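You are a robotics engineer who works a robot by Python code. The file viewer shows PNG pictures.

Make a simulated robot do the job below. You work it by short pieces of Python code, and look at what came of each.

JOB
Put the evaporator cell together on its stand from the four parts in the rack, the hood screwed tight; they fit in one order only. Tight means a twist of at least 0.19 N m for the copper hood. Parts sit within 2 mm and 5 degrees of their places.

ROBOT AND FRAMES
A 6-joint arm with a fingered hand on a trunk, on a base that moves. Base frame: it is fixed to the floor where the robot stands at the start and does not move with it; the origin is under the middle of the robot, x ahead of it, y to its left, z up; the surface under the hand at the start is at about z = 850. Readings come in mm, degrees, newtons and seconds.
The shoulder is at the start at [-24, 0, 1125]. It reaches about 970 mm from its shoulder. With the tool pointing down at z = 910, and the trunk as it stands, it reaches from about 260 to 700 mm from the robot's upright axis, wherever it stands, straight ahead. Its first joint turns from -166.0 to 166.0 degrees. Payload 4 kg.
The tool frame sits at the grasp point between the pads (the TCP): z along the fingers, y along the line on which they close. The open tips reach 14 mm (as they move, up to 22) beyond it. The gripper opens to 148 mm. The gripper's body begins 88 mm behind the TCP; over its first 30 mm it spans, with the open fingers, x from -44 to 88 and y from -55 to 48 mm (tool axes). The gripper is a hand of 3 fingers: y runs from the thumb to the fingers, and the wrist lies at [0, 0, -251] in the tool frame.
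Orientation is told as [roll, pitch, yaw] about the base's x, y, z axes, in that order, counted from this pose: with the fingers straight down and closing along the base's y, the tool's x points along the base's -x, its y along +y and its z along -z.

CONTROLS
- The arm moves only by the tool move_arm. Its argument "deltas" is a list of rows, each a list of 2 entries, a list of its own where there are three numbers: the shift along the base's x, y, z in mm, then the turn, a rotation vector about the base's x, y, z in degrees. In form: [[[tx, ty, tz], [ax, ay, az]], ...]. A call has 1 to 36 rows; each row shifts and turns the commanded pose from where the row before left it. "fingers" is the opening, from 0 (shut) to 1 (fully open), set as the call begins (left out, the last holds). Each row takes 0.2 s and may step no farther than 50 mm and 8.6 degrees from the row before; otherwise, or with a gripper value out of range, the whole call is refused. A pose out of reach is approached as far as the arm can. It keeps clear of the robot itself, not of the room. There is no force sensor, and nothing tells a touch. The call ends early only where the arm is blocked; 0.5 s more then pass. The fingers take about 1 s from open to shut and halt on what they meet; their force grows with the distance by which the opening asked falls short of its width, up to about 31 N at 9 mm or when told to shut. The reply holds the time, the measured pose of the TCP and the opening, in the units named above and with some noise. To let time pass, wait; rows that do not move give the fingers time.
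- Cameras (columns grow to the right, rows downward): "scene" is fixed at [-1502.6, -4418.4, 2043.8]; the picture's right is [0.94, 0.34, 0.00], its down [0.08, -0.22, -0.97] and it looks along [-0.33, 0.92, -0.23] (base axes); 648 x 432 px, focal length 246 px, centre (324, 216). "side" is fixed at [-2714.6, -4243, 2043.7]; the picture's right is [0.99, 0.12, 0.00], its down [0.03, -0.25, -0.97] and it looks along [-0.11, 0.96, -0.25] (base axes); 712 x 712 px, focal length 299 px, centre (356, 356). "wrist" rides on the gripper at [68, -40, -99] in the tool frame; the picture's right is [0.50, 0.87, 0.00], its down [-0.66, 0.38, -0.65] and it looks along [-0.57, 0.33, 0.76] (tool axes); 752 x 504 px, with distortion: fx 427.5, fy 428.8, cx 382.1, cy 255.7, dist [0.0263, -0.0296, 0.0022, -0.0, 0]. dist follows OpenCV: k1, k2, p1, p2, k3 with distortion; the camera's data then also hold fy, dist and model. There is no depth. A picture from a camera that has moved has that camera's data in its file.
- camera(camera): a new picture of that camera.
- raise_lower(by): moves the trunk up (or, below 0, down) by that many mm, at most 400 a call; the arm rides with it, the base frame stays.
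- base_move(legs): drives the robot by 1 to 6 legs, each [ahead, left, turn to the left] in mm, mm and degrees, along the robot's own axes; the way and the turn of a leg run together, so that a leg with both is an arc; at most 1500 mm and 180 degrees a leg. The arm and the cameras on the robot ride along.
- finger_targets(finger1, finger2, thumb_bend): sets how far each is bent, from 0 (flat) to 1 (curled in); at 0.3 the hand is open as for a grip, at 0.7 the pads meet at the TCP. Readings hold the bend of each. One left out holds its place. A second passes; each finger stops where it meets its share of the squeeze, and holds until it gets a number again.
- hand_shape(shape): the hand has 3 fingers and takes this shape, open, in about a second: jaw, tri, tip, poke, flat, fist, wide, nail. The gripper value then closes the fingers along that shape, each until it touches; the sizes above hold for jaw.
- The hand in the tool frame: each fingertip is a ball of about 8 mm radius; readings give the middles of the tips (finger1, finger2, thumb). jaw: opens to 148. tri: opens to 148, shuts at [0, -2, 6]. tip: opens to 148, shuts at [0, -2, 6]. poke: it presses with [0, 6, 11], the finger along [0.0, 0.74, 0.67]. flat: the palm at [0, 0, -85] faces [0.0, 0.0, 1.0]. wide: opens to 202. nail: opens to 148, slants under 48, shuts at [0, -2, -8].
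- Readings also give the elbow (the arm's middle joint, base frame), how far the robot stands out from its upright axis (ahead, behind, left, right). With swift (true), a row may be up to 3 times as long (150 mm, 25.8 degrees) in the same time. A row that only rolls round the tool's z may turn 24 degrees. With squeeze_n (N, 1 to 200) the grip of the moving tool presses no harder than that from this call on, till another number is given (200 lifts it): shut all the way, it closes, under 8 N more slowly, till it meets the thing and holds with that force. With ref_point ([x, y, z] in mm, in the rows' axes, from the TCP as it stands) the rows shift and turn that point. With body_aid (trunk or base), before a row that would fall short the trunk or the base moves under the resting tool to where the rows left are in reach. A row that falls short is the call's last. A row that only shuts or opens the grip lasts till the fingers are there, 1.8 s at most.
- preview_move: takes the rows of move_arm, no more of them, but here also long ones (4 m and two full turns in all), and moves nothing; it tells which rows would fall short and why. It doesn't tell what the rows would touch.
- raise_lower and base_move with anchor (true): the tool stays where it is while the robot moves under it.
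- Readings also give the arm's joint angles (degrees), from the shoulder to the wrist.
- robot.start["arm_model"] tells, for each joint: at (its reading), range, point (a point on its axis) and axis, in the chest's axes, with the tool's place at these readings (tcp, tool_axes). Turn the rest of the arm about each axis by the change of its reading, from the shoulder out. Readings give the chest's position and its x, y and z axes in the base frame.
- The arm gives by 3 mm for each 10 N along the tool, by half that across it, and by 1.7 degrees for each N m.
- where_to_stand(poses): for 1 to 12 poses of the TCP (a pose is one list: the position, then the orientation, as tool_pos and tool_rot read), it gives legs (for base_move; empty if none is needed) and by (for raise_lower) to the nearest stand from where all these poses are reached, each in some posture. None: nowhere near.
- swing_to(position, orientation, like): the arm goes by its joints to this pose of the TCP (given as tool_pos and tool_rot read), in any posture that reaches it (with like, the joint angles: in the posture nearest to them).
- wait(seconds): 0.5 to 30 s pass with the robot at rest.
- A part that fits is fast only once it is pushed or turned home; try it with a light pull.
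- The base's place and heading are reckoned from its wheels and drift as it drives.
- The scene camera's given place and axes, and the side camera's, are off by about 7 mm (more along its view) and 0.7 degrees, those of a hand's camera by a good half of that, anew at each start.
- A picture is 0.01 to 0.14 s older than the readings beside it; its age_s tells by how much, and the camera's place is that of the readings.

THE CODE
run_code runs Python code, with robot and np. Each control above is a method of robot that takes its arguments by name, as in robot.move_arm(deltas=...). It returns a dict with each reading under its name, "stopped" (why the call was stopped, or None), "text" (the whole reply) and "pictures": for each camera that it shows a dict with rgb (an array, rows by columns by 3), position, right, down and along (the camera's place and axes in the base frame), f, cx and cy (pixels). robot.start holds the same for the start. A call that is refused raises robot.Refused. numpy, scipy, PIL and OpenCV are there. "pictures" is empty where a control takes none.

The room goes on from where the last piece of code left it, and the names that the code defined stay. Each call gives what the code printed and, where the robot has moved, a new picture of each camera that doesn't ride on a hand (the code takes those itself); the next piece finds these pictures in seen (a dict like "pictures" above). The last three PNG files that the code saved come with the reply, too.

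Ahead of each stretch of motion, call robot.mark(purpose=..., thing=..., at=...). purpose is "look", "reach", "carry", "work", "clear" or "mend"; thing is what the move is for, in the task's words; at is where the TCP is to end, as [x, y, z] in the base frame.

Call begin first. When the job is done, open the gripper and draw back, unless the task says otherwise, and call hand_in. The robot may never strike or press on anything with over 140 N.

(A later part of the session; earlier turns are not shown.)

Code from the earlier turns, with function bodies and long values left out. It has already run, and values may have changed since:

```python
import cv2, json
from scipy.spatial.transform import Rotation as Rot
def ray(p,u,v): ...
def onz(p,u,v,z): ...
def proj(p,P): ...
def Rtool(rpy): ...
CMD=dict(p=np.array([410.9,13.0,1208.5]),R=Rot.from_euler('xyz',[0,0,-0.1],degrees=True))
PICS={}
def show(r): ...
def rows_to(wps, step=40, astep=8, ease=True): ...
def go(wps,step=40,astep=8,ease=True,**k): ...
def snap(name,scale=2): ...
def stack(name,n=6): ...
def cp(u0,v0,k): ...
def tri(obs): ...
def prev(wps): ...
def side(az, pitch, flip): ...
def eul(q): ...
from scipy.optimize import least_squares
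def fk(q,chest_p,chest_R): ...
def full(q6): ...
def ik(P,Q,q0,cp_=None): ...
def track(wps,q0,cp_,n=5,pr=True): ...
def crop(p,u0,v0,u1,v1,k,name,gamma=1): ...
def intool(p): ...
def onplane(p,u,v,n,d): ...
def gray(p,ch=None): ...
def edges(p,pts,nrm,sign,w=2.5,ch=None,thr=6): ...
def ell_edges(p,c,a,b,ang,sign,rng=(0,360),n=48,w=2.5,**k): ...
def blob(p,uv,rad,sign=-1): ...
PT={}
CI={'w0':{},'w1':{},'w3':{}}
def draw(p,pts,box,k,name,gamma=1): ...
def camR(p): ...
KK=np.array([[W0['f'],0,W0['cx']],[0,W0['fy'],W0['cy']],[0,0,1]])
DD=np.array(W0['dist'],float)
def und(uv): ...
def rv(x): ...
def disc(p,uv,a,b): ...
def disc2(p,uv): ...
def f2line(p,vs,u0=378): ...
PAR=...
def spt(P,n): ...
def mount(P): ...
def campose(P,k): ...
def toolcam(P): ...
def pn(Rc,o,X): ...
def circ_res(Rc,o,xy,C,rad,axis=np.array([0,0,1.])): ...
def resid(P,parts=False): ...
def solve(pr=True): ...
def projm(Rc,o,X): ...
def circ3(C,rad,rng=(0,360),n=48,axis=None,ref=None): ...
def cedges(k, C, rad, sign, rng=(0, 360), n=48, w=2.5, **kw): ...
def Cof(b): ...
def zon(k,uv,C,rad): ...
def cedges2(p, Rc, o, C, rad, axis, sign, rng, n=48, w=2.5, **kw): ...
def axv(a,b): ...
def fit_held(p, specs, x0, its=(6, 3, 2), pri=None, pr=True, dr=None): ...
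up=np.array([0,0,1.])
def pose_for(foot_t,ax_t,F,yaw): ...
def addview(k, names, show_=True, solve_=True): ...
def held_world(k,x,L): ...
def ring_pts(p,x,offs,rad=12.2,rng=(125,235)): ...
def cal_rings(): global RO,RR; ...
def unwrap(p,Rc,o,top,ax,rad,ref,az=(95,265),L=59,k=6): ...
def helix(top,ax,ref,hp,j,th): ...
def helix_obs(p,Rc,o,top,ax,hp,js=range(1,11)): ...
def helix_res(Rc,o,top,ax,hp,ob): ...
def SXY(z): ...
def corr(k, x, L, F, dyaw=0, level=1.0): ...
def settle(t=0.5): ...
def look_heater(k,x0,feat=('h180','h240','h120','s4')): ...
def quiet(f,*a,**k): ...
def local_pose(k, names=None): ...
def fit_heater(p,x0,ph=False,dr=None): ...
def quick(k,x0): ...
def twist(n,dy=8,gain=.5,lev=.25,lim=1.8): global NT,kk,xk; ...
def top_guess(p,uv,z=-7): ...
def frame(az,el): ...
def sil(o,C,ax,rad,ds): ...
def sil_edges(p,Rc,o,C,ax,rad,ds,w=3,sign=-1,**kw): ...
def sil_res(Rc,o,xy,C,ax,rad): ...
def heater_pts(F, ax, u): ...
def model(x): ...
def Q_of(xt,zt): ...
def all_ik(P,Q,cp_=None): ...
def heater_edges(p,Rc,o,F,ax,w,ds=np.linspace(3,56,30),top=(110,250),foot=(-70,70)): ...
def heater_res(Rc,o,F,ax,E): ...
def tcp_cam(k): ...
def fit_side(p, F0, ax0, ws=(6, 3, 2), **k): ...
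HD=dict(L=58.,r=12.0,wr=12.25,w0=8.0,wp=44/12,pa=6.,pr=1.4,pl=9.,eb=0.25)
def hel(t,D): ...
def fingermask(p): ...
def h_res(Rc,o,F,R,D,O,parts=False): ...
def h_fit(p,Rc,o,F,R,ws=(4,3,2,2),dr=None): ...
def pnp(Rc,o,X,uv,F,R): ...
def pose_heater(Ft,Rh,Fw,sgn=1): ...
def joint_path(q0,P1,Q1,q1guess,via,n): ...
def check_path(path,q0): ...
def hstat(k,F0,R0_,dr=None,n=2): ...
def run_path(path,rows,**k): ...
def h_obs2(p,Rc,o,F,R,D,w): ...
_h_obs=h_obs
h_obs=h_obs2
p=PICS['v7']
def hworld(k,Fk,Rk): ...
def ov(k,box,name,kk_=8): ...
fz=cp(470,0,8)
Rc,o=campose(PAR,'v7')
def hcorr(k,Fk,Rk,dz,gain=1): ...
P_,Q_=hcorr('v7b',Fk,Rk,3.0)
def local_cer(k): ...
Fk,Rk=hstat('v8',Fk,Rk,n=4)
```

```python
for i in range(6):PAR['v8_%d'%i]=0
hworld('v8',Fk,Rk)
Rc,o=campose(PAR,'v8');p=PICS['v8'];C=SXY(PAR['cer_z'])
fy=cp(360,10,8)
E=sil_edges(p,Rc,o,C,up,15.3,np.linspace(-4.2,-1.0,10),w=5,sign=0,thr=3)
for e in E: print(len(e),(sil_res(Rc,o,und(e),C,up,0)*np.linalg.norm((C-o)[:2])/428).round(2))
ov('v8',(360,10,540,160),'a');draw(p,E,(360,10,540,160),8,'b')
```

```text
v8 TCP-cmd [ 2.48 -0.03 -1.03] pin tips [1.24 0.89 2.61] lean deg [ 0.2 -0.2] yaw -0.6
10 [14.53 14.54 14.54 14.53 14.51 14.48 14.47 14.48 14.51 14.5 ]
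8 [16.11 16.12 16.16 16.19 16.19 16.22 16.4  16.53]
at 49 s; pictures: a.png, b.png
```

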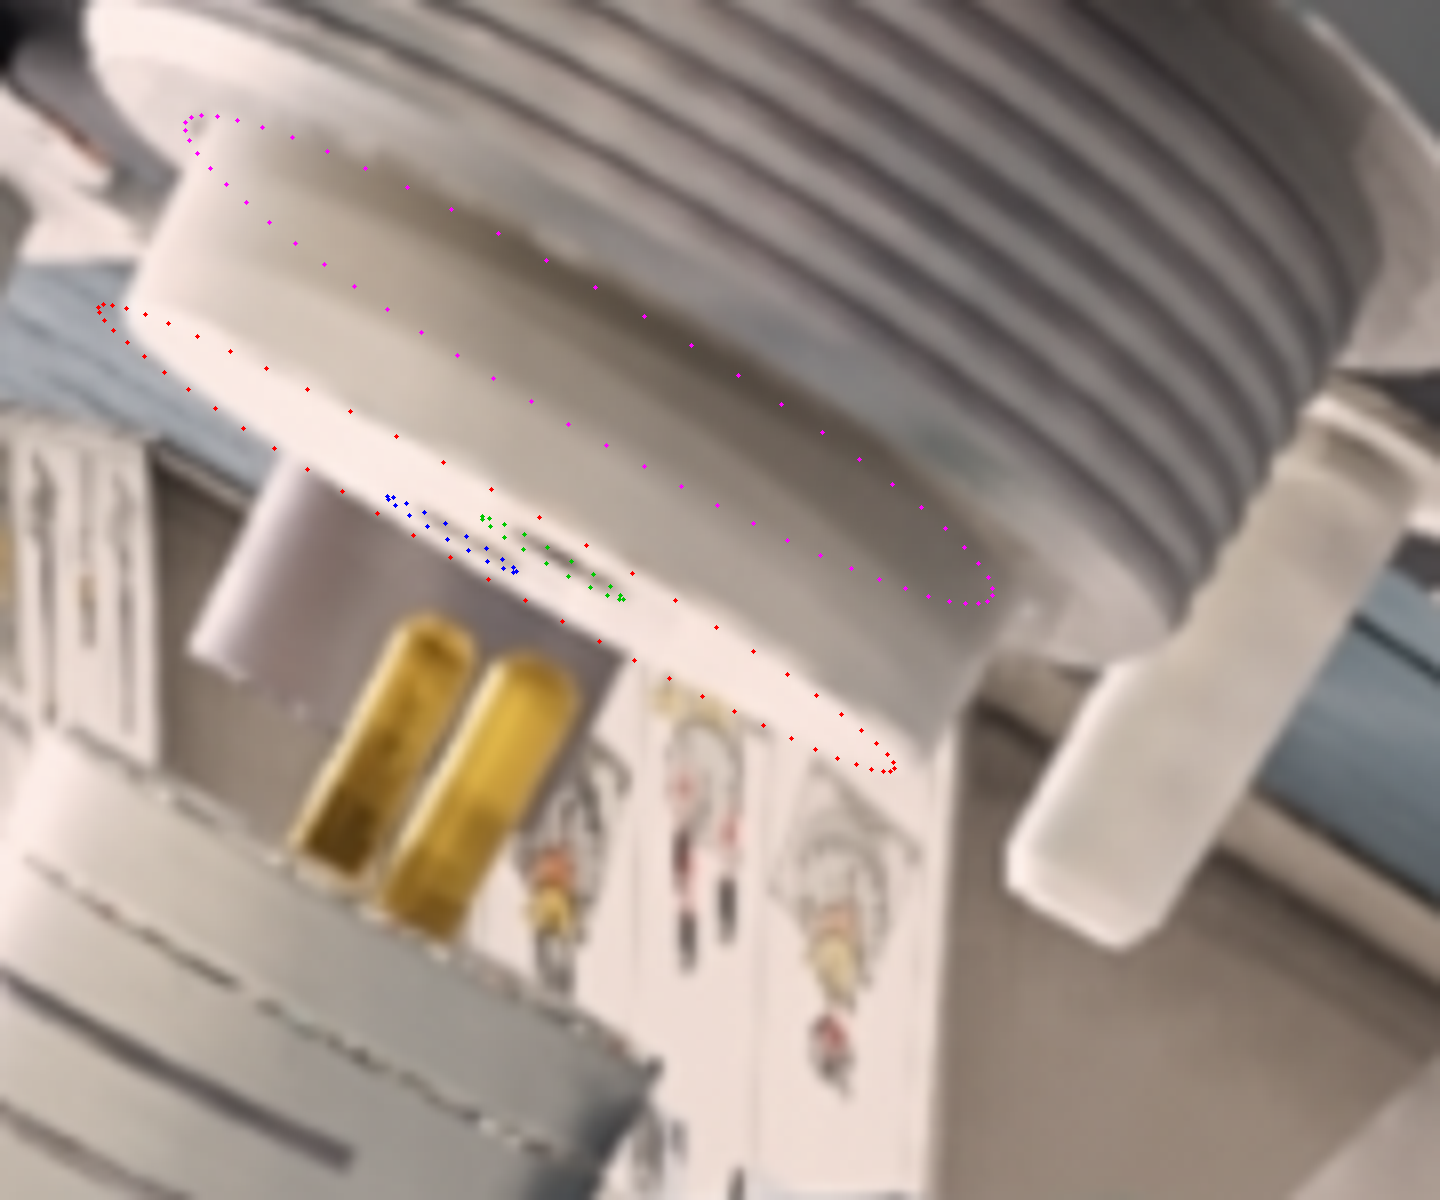

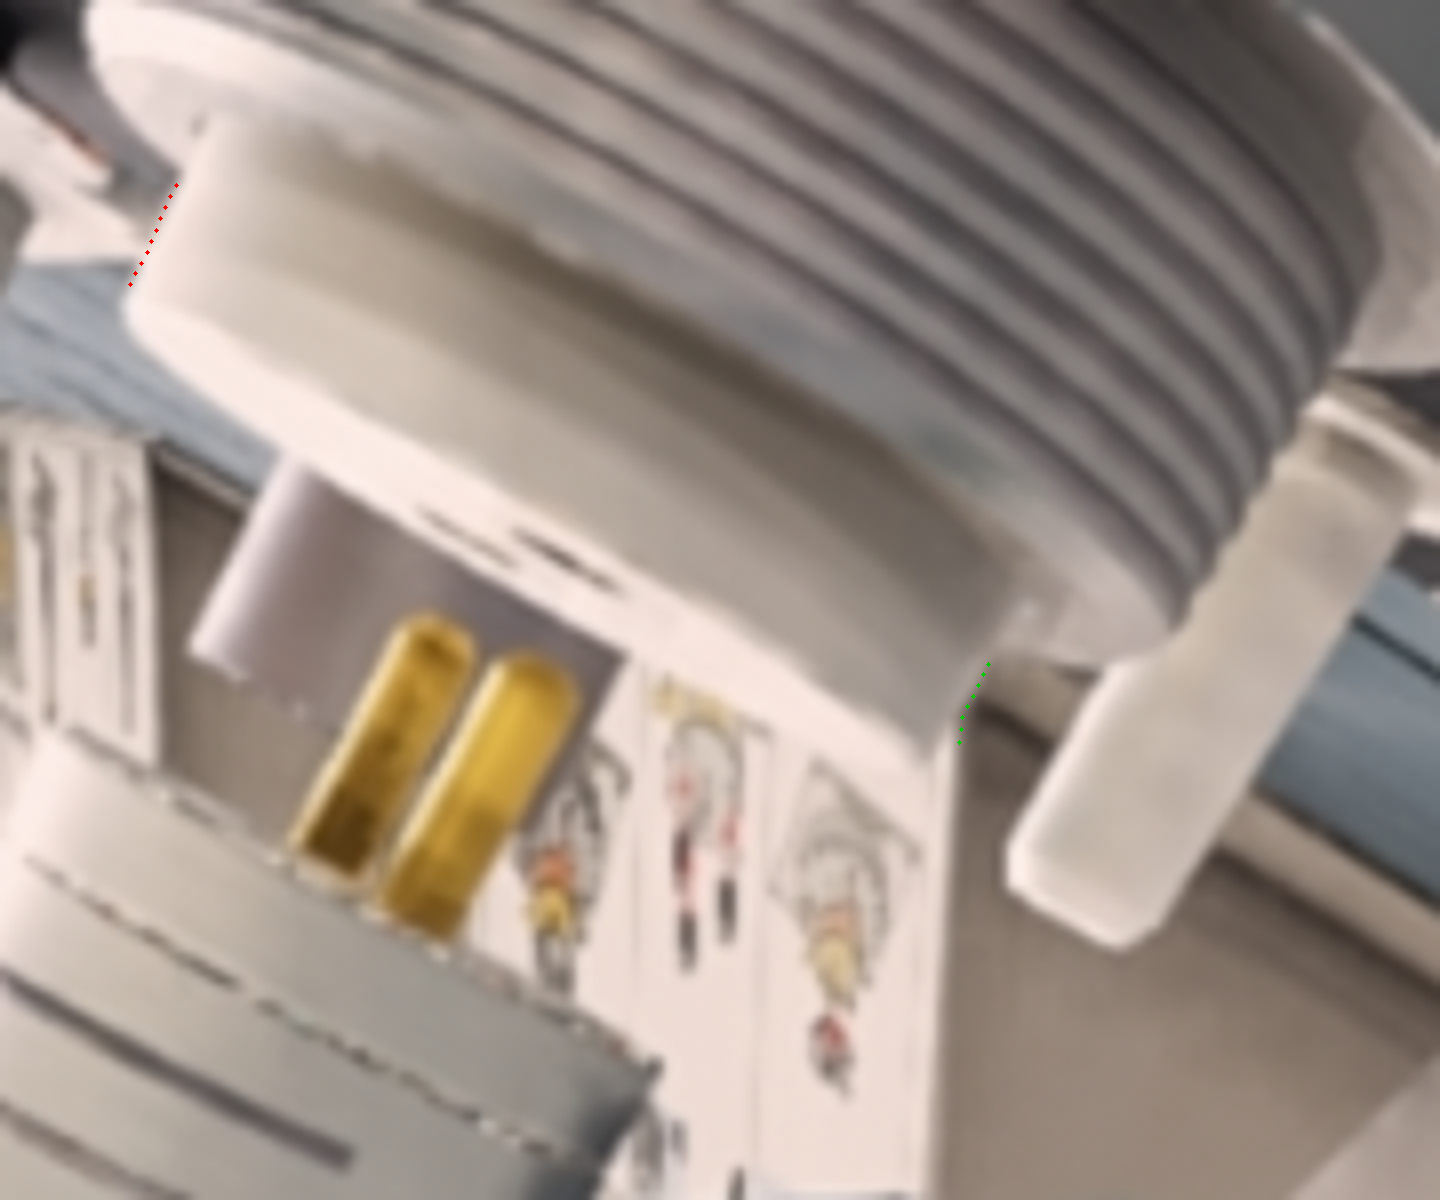

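```python
def local_side(k):
    for i in range(6):PAR[k+'_%d'%i]=0
    C=SXY(PAR['cer_z'])
    for w in(6,2.5):
        Rc,o=campose(PAR,k);E=sil_edges(PICS[k],Rc,o,C,up,15.35,np.linspace(-4.2,-2.0,8),w=w,sign=0,thr=3)
        v=(o-C)[:2];v/=np.linalg.norm(v);lat=np.array([-v[1],v[0],0]);m=[]
        for e in E:
            d=np.c_[und(e),np.ones(len(e))]@Rc.T;n=np.cross(d,up);n/=np.linalg.norm(n,axis=1)[:,None];m.append(np.median(n@(C-o))*np.sign(np.median(n@lat)))
        sh=(m[0]+m[1])/2;PAR[k+'_0']+=sh*lat[0];PAR[k+'_1']+=sh*lat[1]
    print('side radii',np.round(m,2),'shift',round(PAR[k+'_0'],2),round(PAR[k+'_1'],2))
local_side('v8');tp,T,tip,Rw=hworld('v8',Fk,Rk)
d=SXY(tip[2])-tip
r=go([(CMD['p']+d+[0,0,-1.2],None),(CMD['p']+d+[0,0,-6],None)],step=2)
Fk,Rk=hstat('v9',Fk,Rk,n=4);local_side('v9');hworld('v9',Fk,Rk)
crop(PICS['v9'],330,10,560,220,6,'a')
```

```text
side radii [-15.35  15.36] shift -0.81 -0.23
v8 TCP-cmd [ 1.68 -0.26 -1.03] pin tips [0.43 0.65 2.61] lean deg [ 0.2 -0.2] yaw -0.6
t 50.4 pos [579.9, -78.9, 959.9] rot [0.4, -72.0, -87.8] w 28.8 stop None | cmd [578.7 -77.9 959. ] [ -0.3 -71.8 -87.1]
   tips [[15.2, 9.1, 6.1], [-15.3, 7.9, 3.7], [0.1, -23.7, 5.9]] q [-14.9, 55.4, 0.0, 73.9, -70.2, 86.4, 48.3] base [4.5, 1.5, -0.1]
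v9 t 50.4 foot [30.01 -7.77 12.57] mid [ 0.6 -7.8  2.7] pitch 18.5 side -0.1 roll 3.3 [0.06, 0.53, 0.16, 0.09] [[15.2, 9.1, 6.1], [-15.3, 7.9, 3.7], [0.1, -23.7, 5.9]]
Traceback (most recent call last):
  File "code61", line 15, in <module>
    Fk,Rk=hstat('v9',Fk,Rk,n=4);local_side('v9');hworld('v9',Fk,Rk)
                                ~~~~~~~~~~^^^^^^
  File "code61", line 9, in local_side
    d=np.c_[und(e),np.ones(len(e))]@Rc.T;n=np.cross(d,up);n/=np.linalg.norm(n,axis=1)[:,None];m.append(np.median(n@(C-o))*np.sign(np.median(n@lat)))
            ~~~^^^
  File "code15", line 9, in und
    def und(uv): return cv2.undistortPoints(np.array(uv,float).reshape(-1,1,2),KK,DD)[:,0]
                        ~~~~~~~~~~~~~~~~~~~^^^^^^^^^^^^^^^^^^^^^^^^^^^^^^^^^^^^^^^^^^
cv2.error: OpenCV(4.12.0) /io/opencv/modules/calib3d/src/undistort.dispatch.cpp:347: error: (-215:Assertion failed) CV_IS_MAT(_src) && CV_IS_MAT(_dst) && (_src->rows == 1 || _src->cols == 1) && (_dst->rows == 1 || _dst->cols == 1) && _src->cols + _src->rows - 1 == _dst->rows + _dst->cols - 1 && (CV_MAT_TYPE(_src->type) == CV_32FC2 || CV_MAT_TYPE(_src->type) == CV_64FC2) && (CV_MAT_TYPE(_dst->type) == CV_32FC2 || CV_MAT_TYPE(_dst->type) == CV_64FC2) in function 'cvUndistortPointsInternal'
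at 50 s; pictures: scene, side
```

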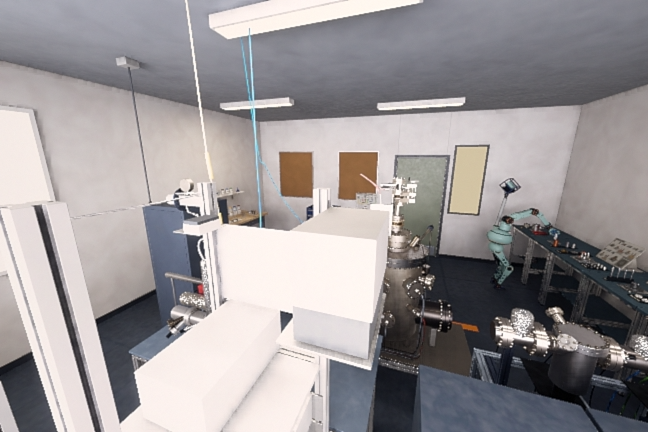

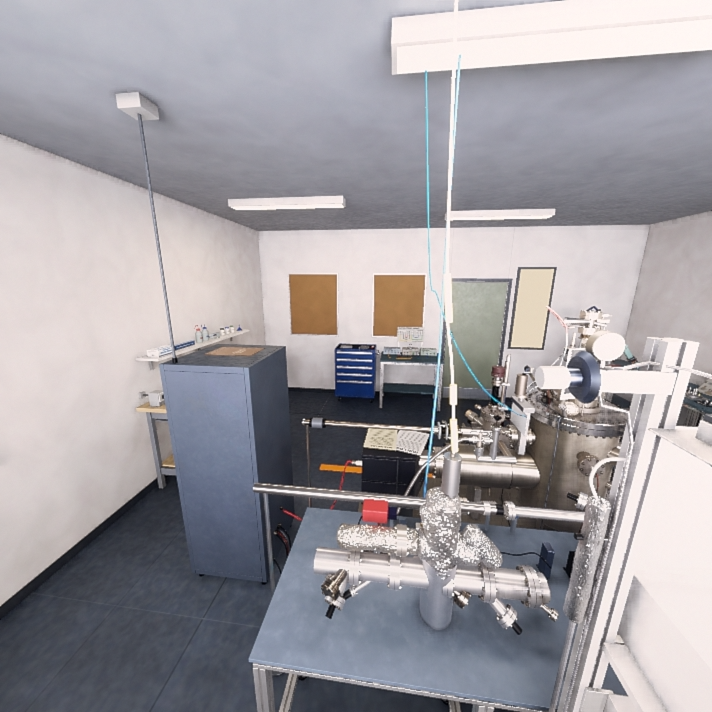

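```python
def und(uv):
    uv=np.array(uv,float).reshape(-1,1,2)
    return cv2.undistortPoints(uv,KK,DD)[:,0] if len(uv) else np.zeros((0,2))
PAR['v9_0']=-0.8;PAR['v9_1']=-0.25;hworld('v9',Fk,Rk)
crop(PICS['v9'],330,10,560,220,6,'a')
```

```text
v9 TCP-cmd [ 2.32 -0.48 -1.4 ] pin tips [ 1.1  -1.02 -2.81] lean deg [-0.3  0.5] yaw -0.9
at 50 s; pictures: a.png
```

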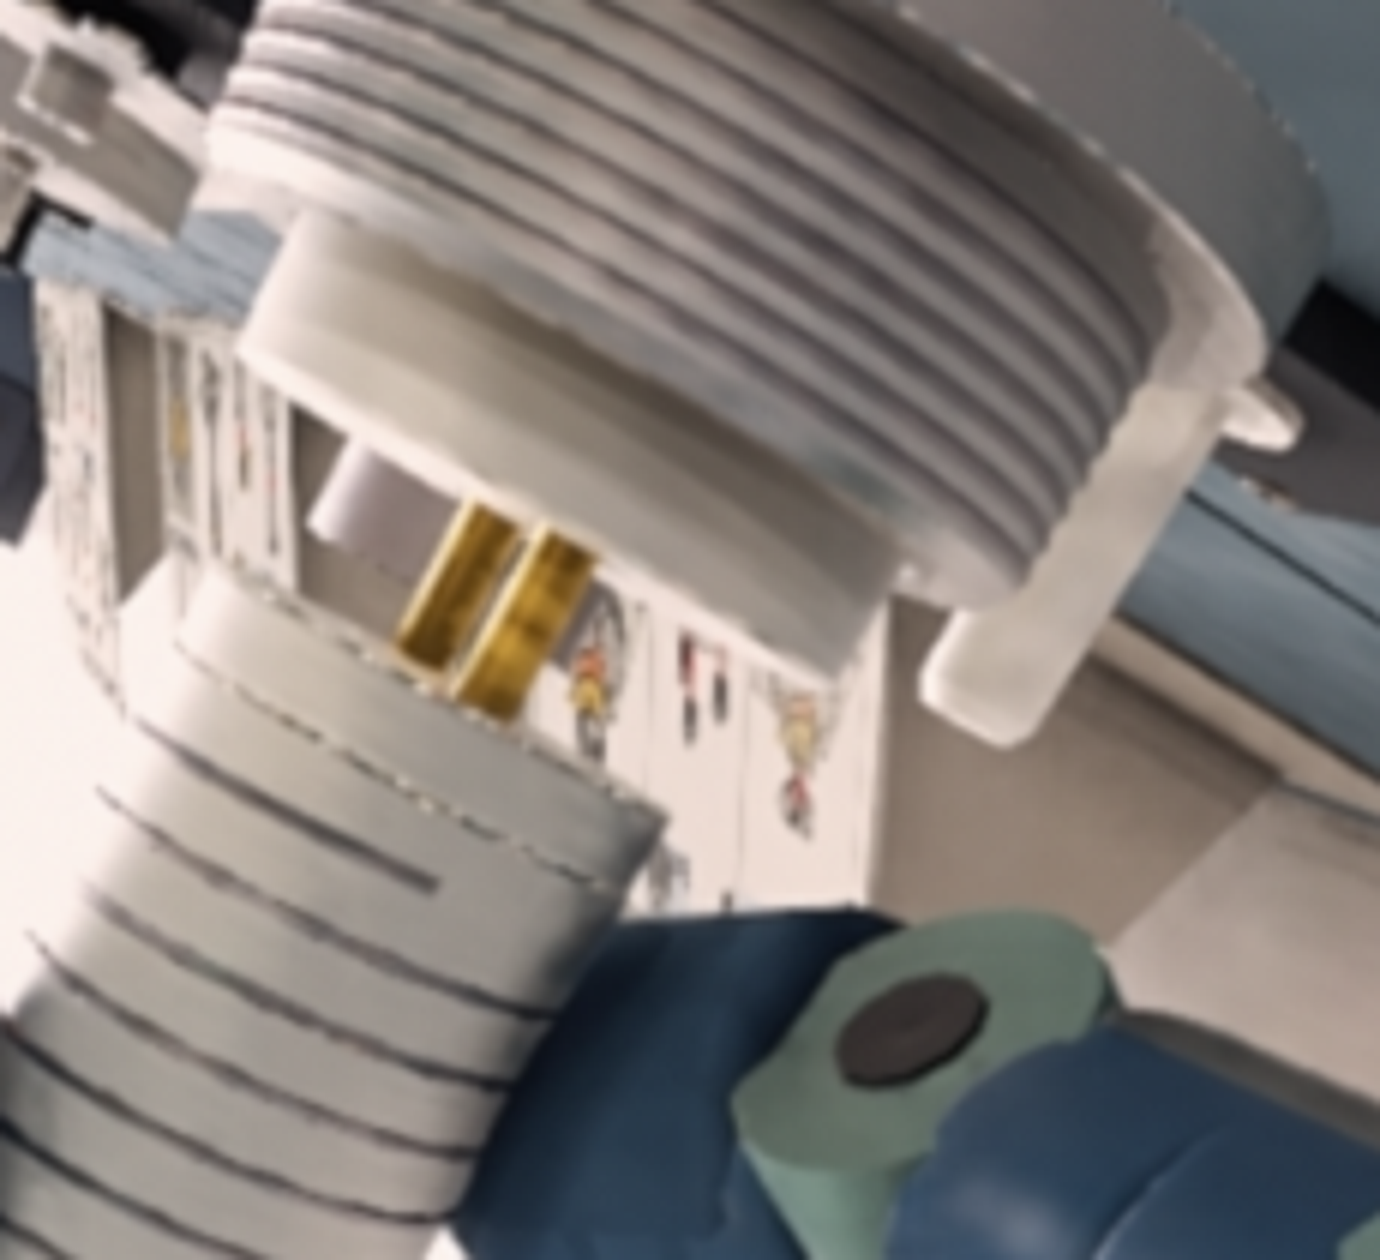

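```python
r=go([(CMD['p']+[-0.3,0.2,-4.5],None)],step=1.6)
Fk,Rk=hstat('v10',Fk,Rk,n=4);PAR['v10_0']=-0.8;PAR['v10_1']=-0.25;hworld('v10',Fk,Rk)
crop(PICS['v10'],270,10,560,330,4,'a')
```

```text
t 51.4 pos [579.3, -76.9, 956.4] rot [0.4, -72.0, -87.8] w 28.8 stop None | cmd [578.4 -77.7 954.5] [ -0.3 -71.8 -87.1]
   tips [[14.5, 8.6, 3.3], [-16.8, 7.7, 5.5], [0.1, -23.7, 5.9]] q [-14.9, 55.9, 0.0, 73.8, -70.3, 86.3, 48.6] base [4.5, 1.5, -0.1]
v10 t 51.4 foot [29.15 -7.23 12.08] mid [-0.4 -7.9  2.6] pitch 17.8 side -1.3 roll 3.1 [0.06, 0.58, 0.09, 0.07] [[14.5, 8.6, 3.3], [-16.8, 7.7, 5.5], [0.1, -23.7, 5.9]]
v10 TCP-cmd [ 1.47 -0.59 -1.23] pin tips [ 0.63 -0.53 -6.17] lean deg [-1.4 -0.3] yaw -0.7
at 51 s; pictures: scene, side, a.png
```

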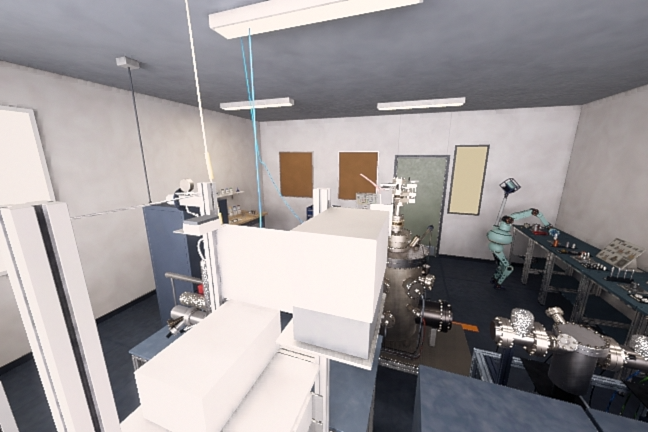

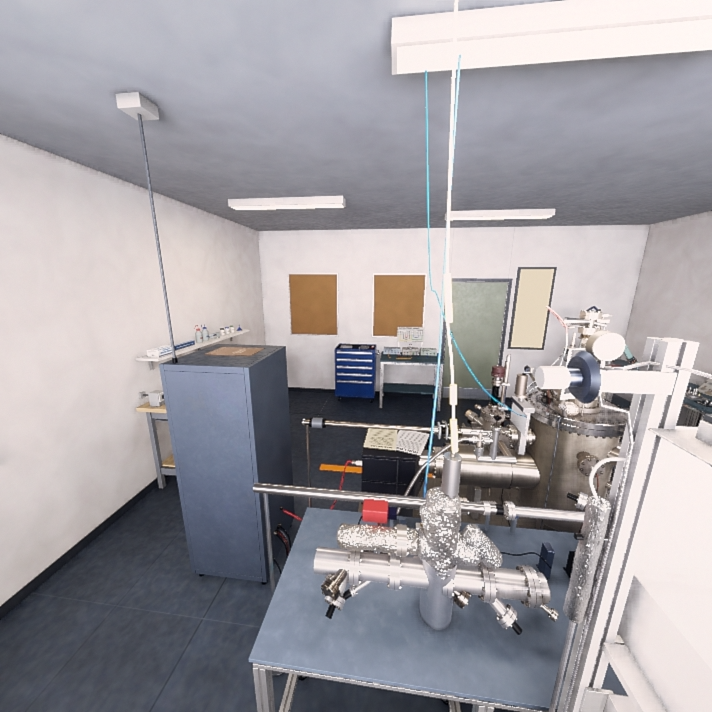

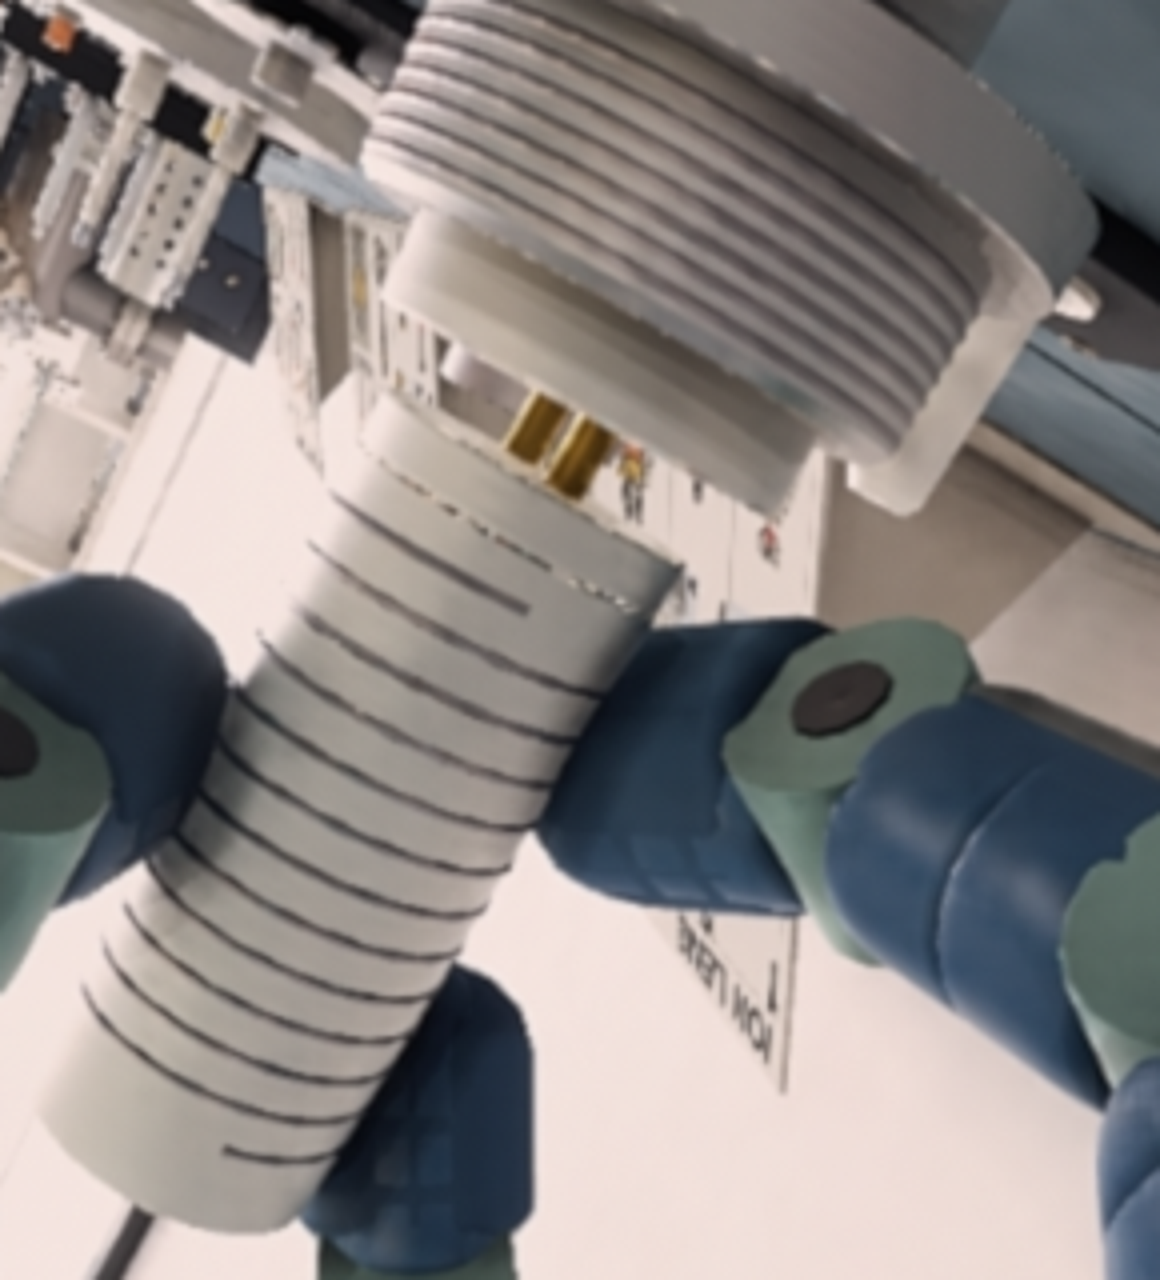

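```python
r=go([(CMD['p']+[0.3,0,-7],None)],step=2)
Fk,Rk=hstat('v11',Fk,Rk,n=4);PAR['v11_0']=-0.8;PAR['v11_1']=-0.25;hworld('v11',Fk,Rk)
crop(PICS['v11'],270,10,560,330,4,'a')
```

```text
t 52.6 pos [579.0, -77.4, 951.1] rot [0.2, -72.1, -87.8] w 28.8 stop None | cmd [578.7 -77.7 947.5] [ -0.3 -71.8 -87.1]
   tips [[14.5, 8.6, 3.3], [-16.8, 7.7, 5.5], [0.1, -23.7, 5.9]] q [-14.9, 56.6, 0.0, 73.4, -70.3, 86.3, 48.9] base [4.5, 1.5, -0.1]
v11 t 52.6 foot [28.05 -7.45 12.27] mid [-1.4 -7.8  2.5] pitch 18.4 side -0.7 roll -27.6 [0.08, 0.52] [[14.5, 8.6, 3.3], [-16.8, 7.7, 5.5], [0.1, -23.7, 5.9]]
v11 TCP-cmd [ 1.9  -0.26  2.05] pin tips [ 1.11 -0.95 -8.9 ] lean deg [-0.9  0.5] yaw 30.1
at 53 s; pictures: scene, side, a.png
```

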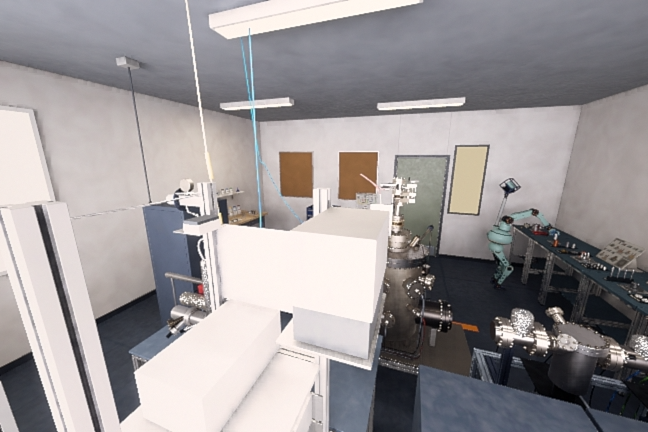

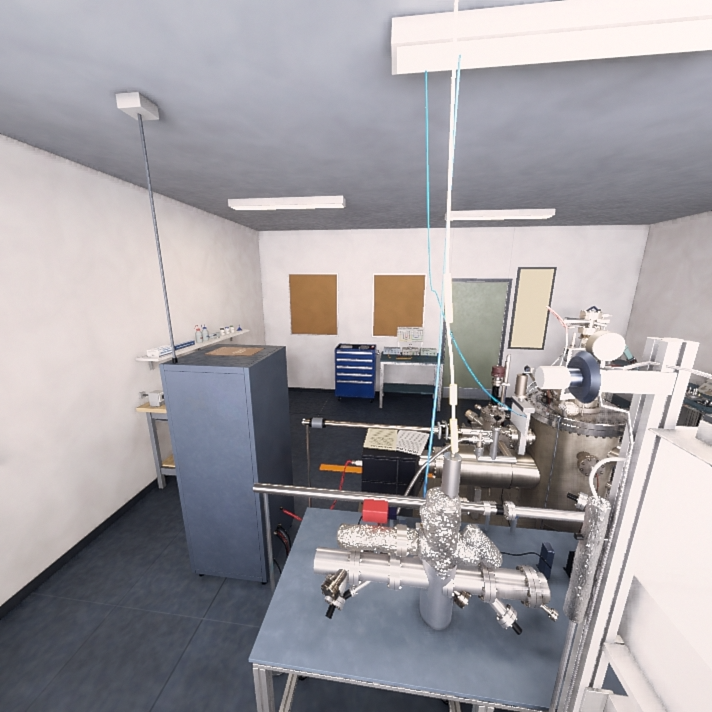

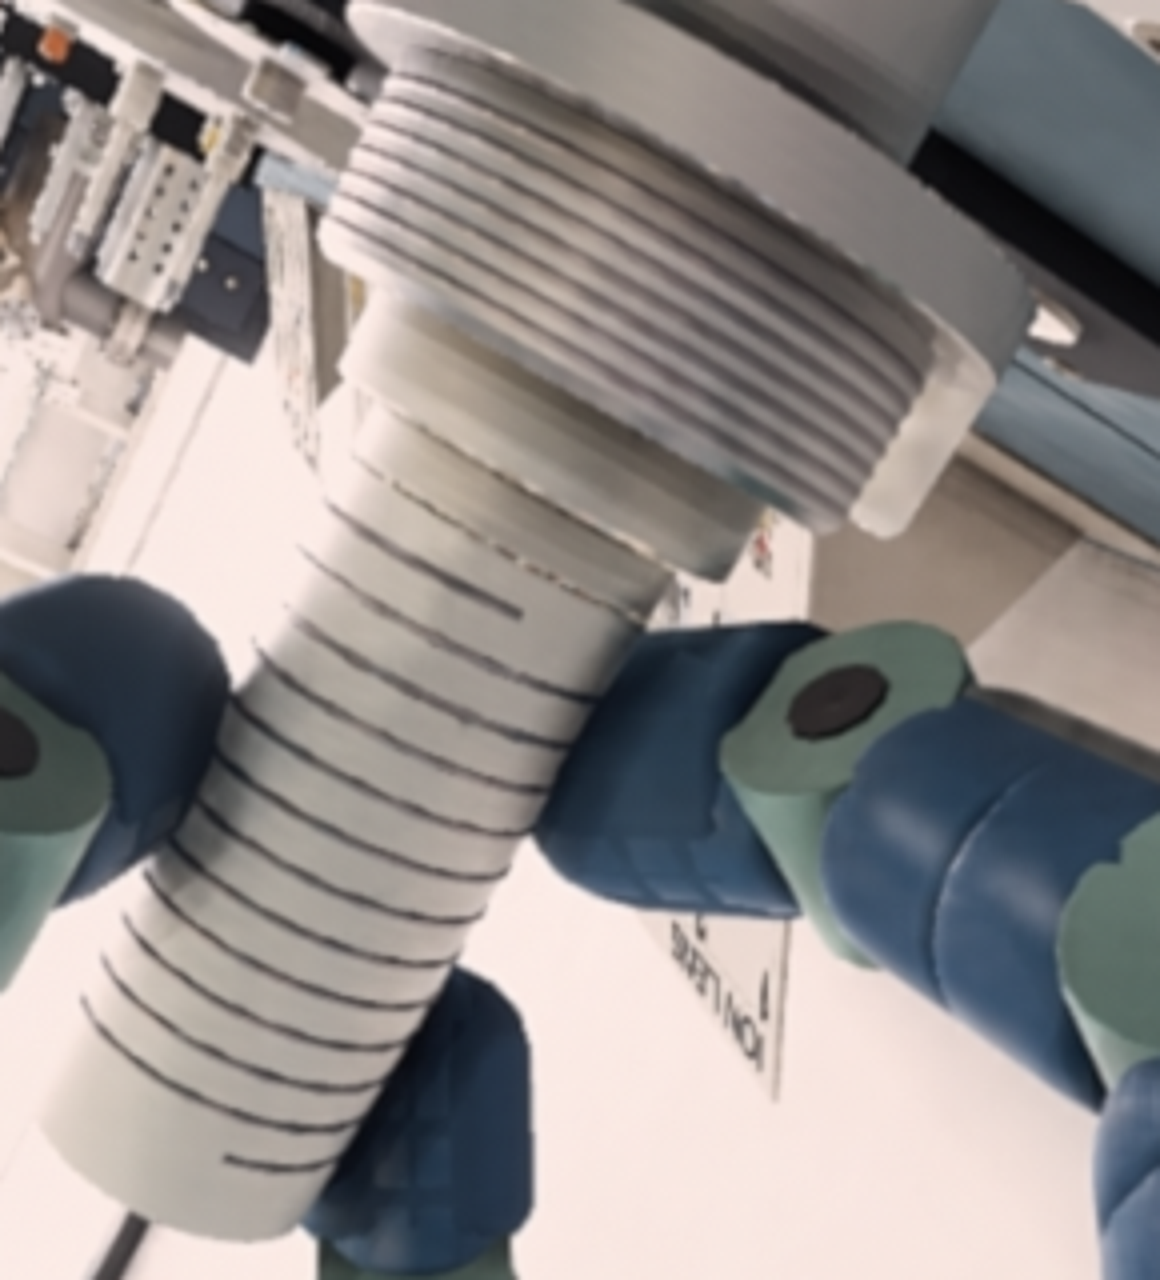

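```python
r=go([(CMD['p']+[0,0,7.0],None)],step=3.5)
p=stack('v12',4)
crop(p,270,10,560,330,4,'a')
```

```text
t 53.5 pos [579.3, -78.2, 954.2] rot [0.2, -71.9, -87.9] w 28.5 stop None | cmd [578.7 -77.7 954.5] [ -0.3 -71.8 -87.1]
   tips [[16.2, 9.9, 4.9], [-14.9, 8.0, 3.7], [0.1, -23.7, 5.9]] q [-14.9, 56.1, 0.0, 73.6, -70.1, 86.2, 48.6] base [4.5, 1.5, -0.1]
pos sd [0. 0. 0.] dir sd [0. 0. 0.]
[537.4  35.8 917.9] taken
at 54 s; pictures: scene, side, a.png
```

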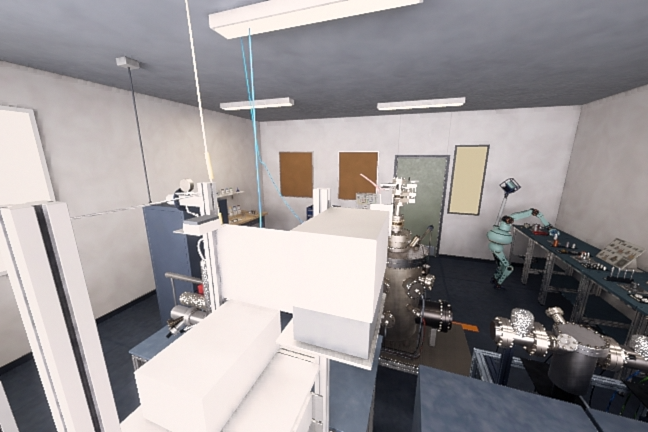

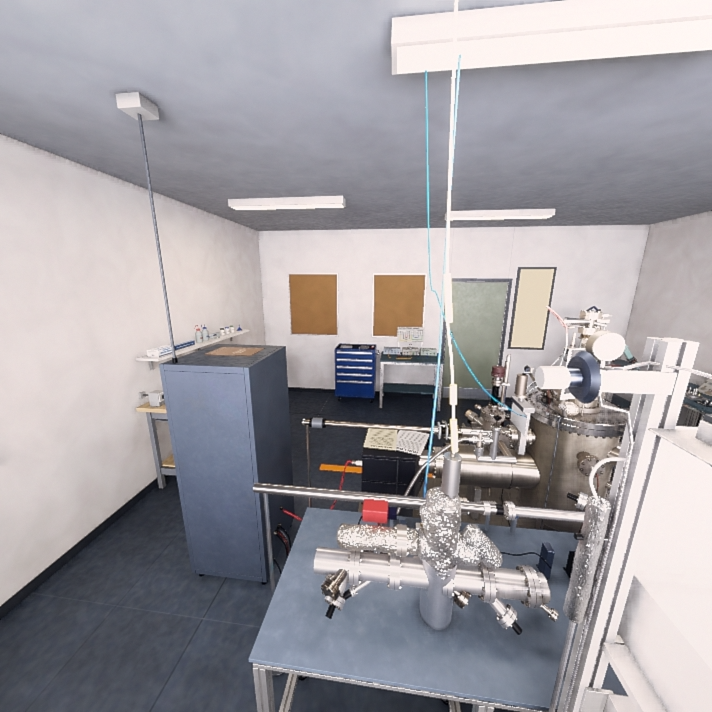

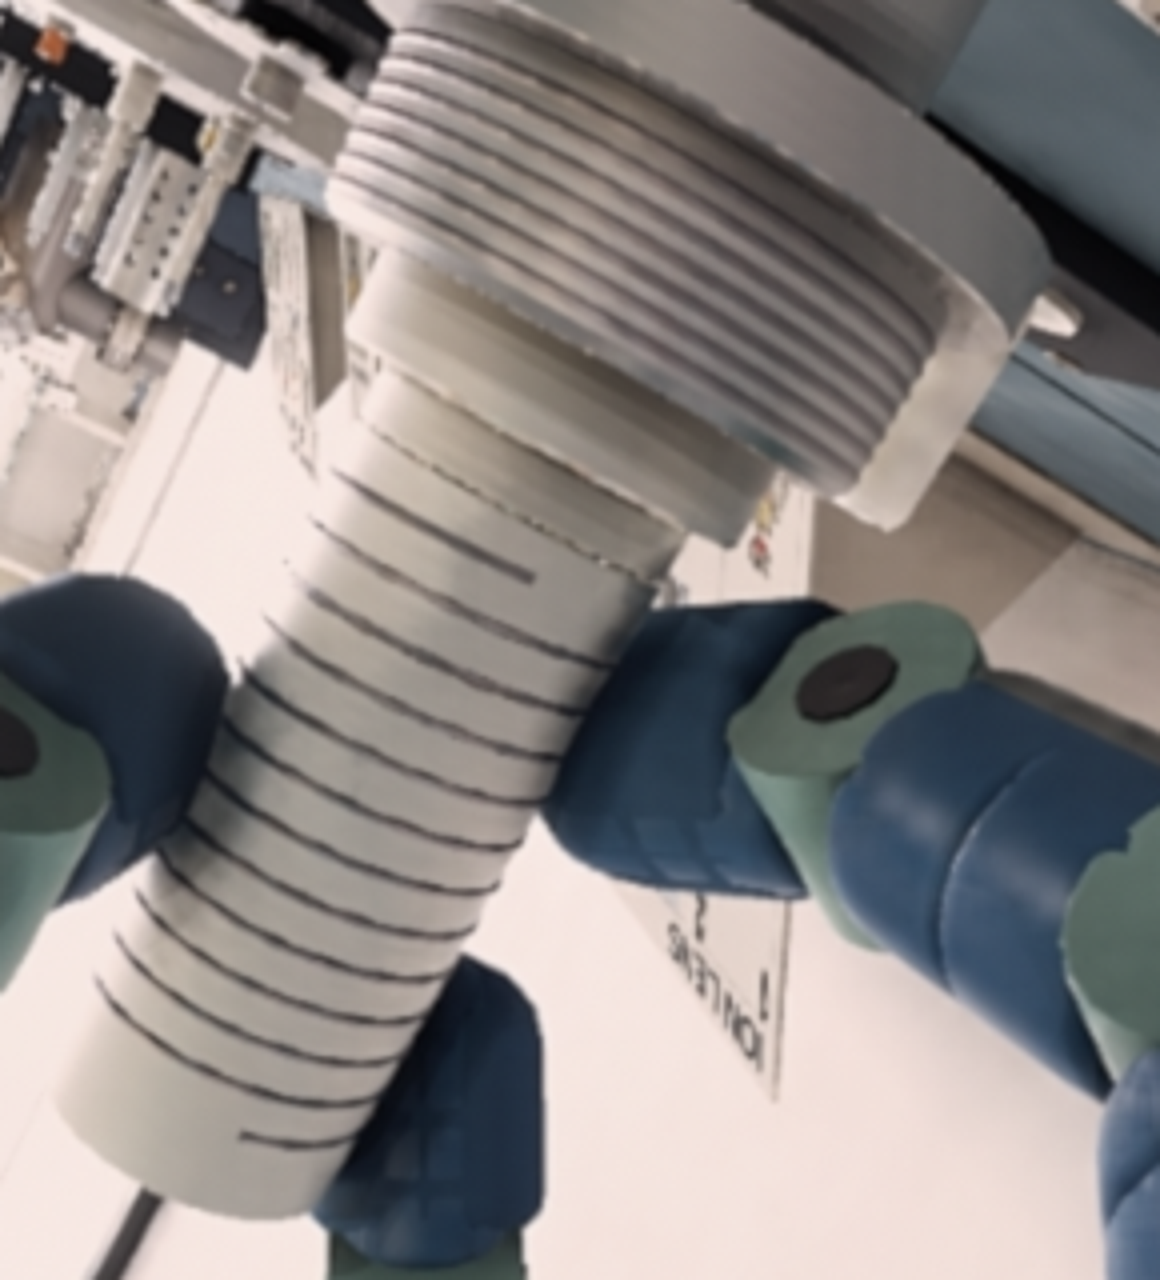

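```python
PT['v7b']={};PT.pop('v7b')
for k in [k for k in list(PAR) if k[:-2] in PICS and k[:-2] not in PT]: pass
# crucible from w1, w3, w7, v7
def show_pts(k,X,box,name,kk_=8): draw(PICS[k],[projm(*campose(PAR,k),x) for x in X],box,kk_,name)
CR_=np.array([692.,-280.7,858,8.5,62,16.5])
def cru_obs(c,w):
    O={}
    for k,ds in(('w7',np.linspace(12,52,14)),('v7',np.linspace(12,56,20)),('w1',np.linspace(25,55,10)),('w3',np.linspace(30,55,10)),('w6',np.linspace(42,55,8))):
        Rc,o=campose(PAR,k);E=sil_edges(PICS[k],Rc,o,np.r_[c[:2],858],up,c[3],ds,w,sign=-1,thr=10)
        O[k]=np.vstack(E)
    return O
for w in(8,4,2):
    O=cru_obs(CR_,w)
    s=least_squares(lambda x:np.concatenate([sil_res(*campose(PAR,k),und(e),np.r_[x[:2],858],up,x[2]) for k,e in O.items()]),CR_[[0,1,3]],loss='cauchy',f_scale=.3);CR_[[0,1,3]]=s.x
print(CR_,np.median(np.abs(s.fun)),{k:len(e) for k,e in O.items()})
C=np.r_[CR_[:2],858]
X=[circ3(C,16.5),circ3(C+[0,0,2],16.5),circ3(C+[0,0,60],CR_[3]),circ3(C+[0,0,63],6)]
show_pts('v7',X,(485,10,585,110),'a',12);show_pts('w7',X,(0,190,100,290),'b',12)
```

```text
[ 695.83230164 -278.5906208   858.            8.45288708   62.
   16.5       ] 0.23371684053606606 {'w7': 18, 'v7': 31, 'w1': 15, 'w3': 14, 'w6': 7}
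at 54 s; pictures: a.png, b.png
```

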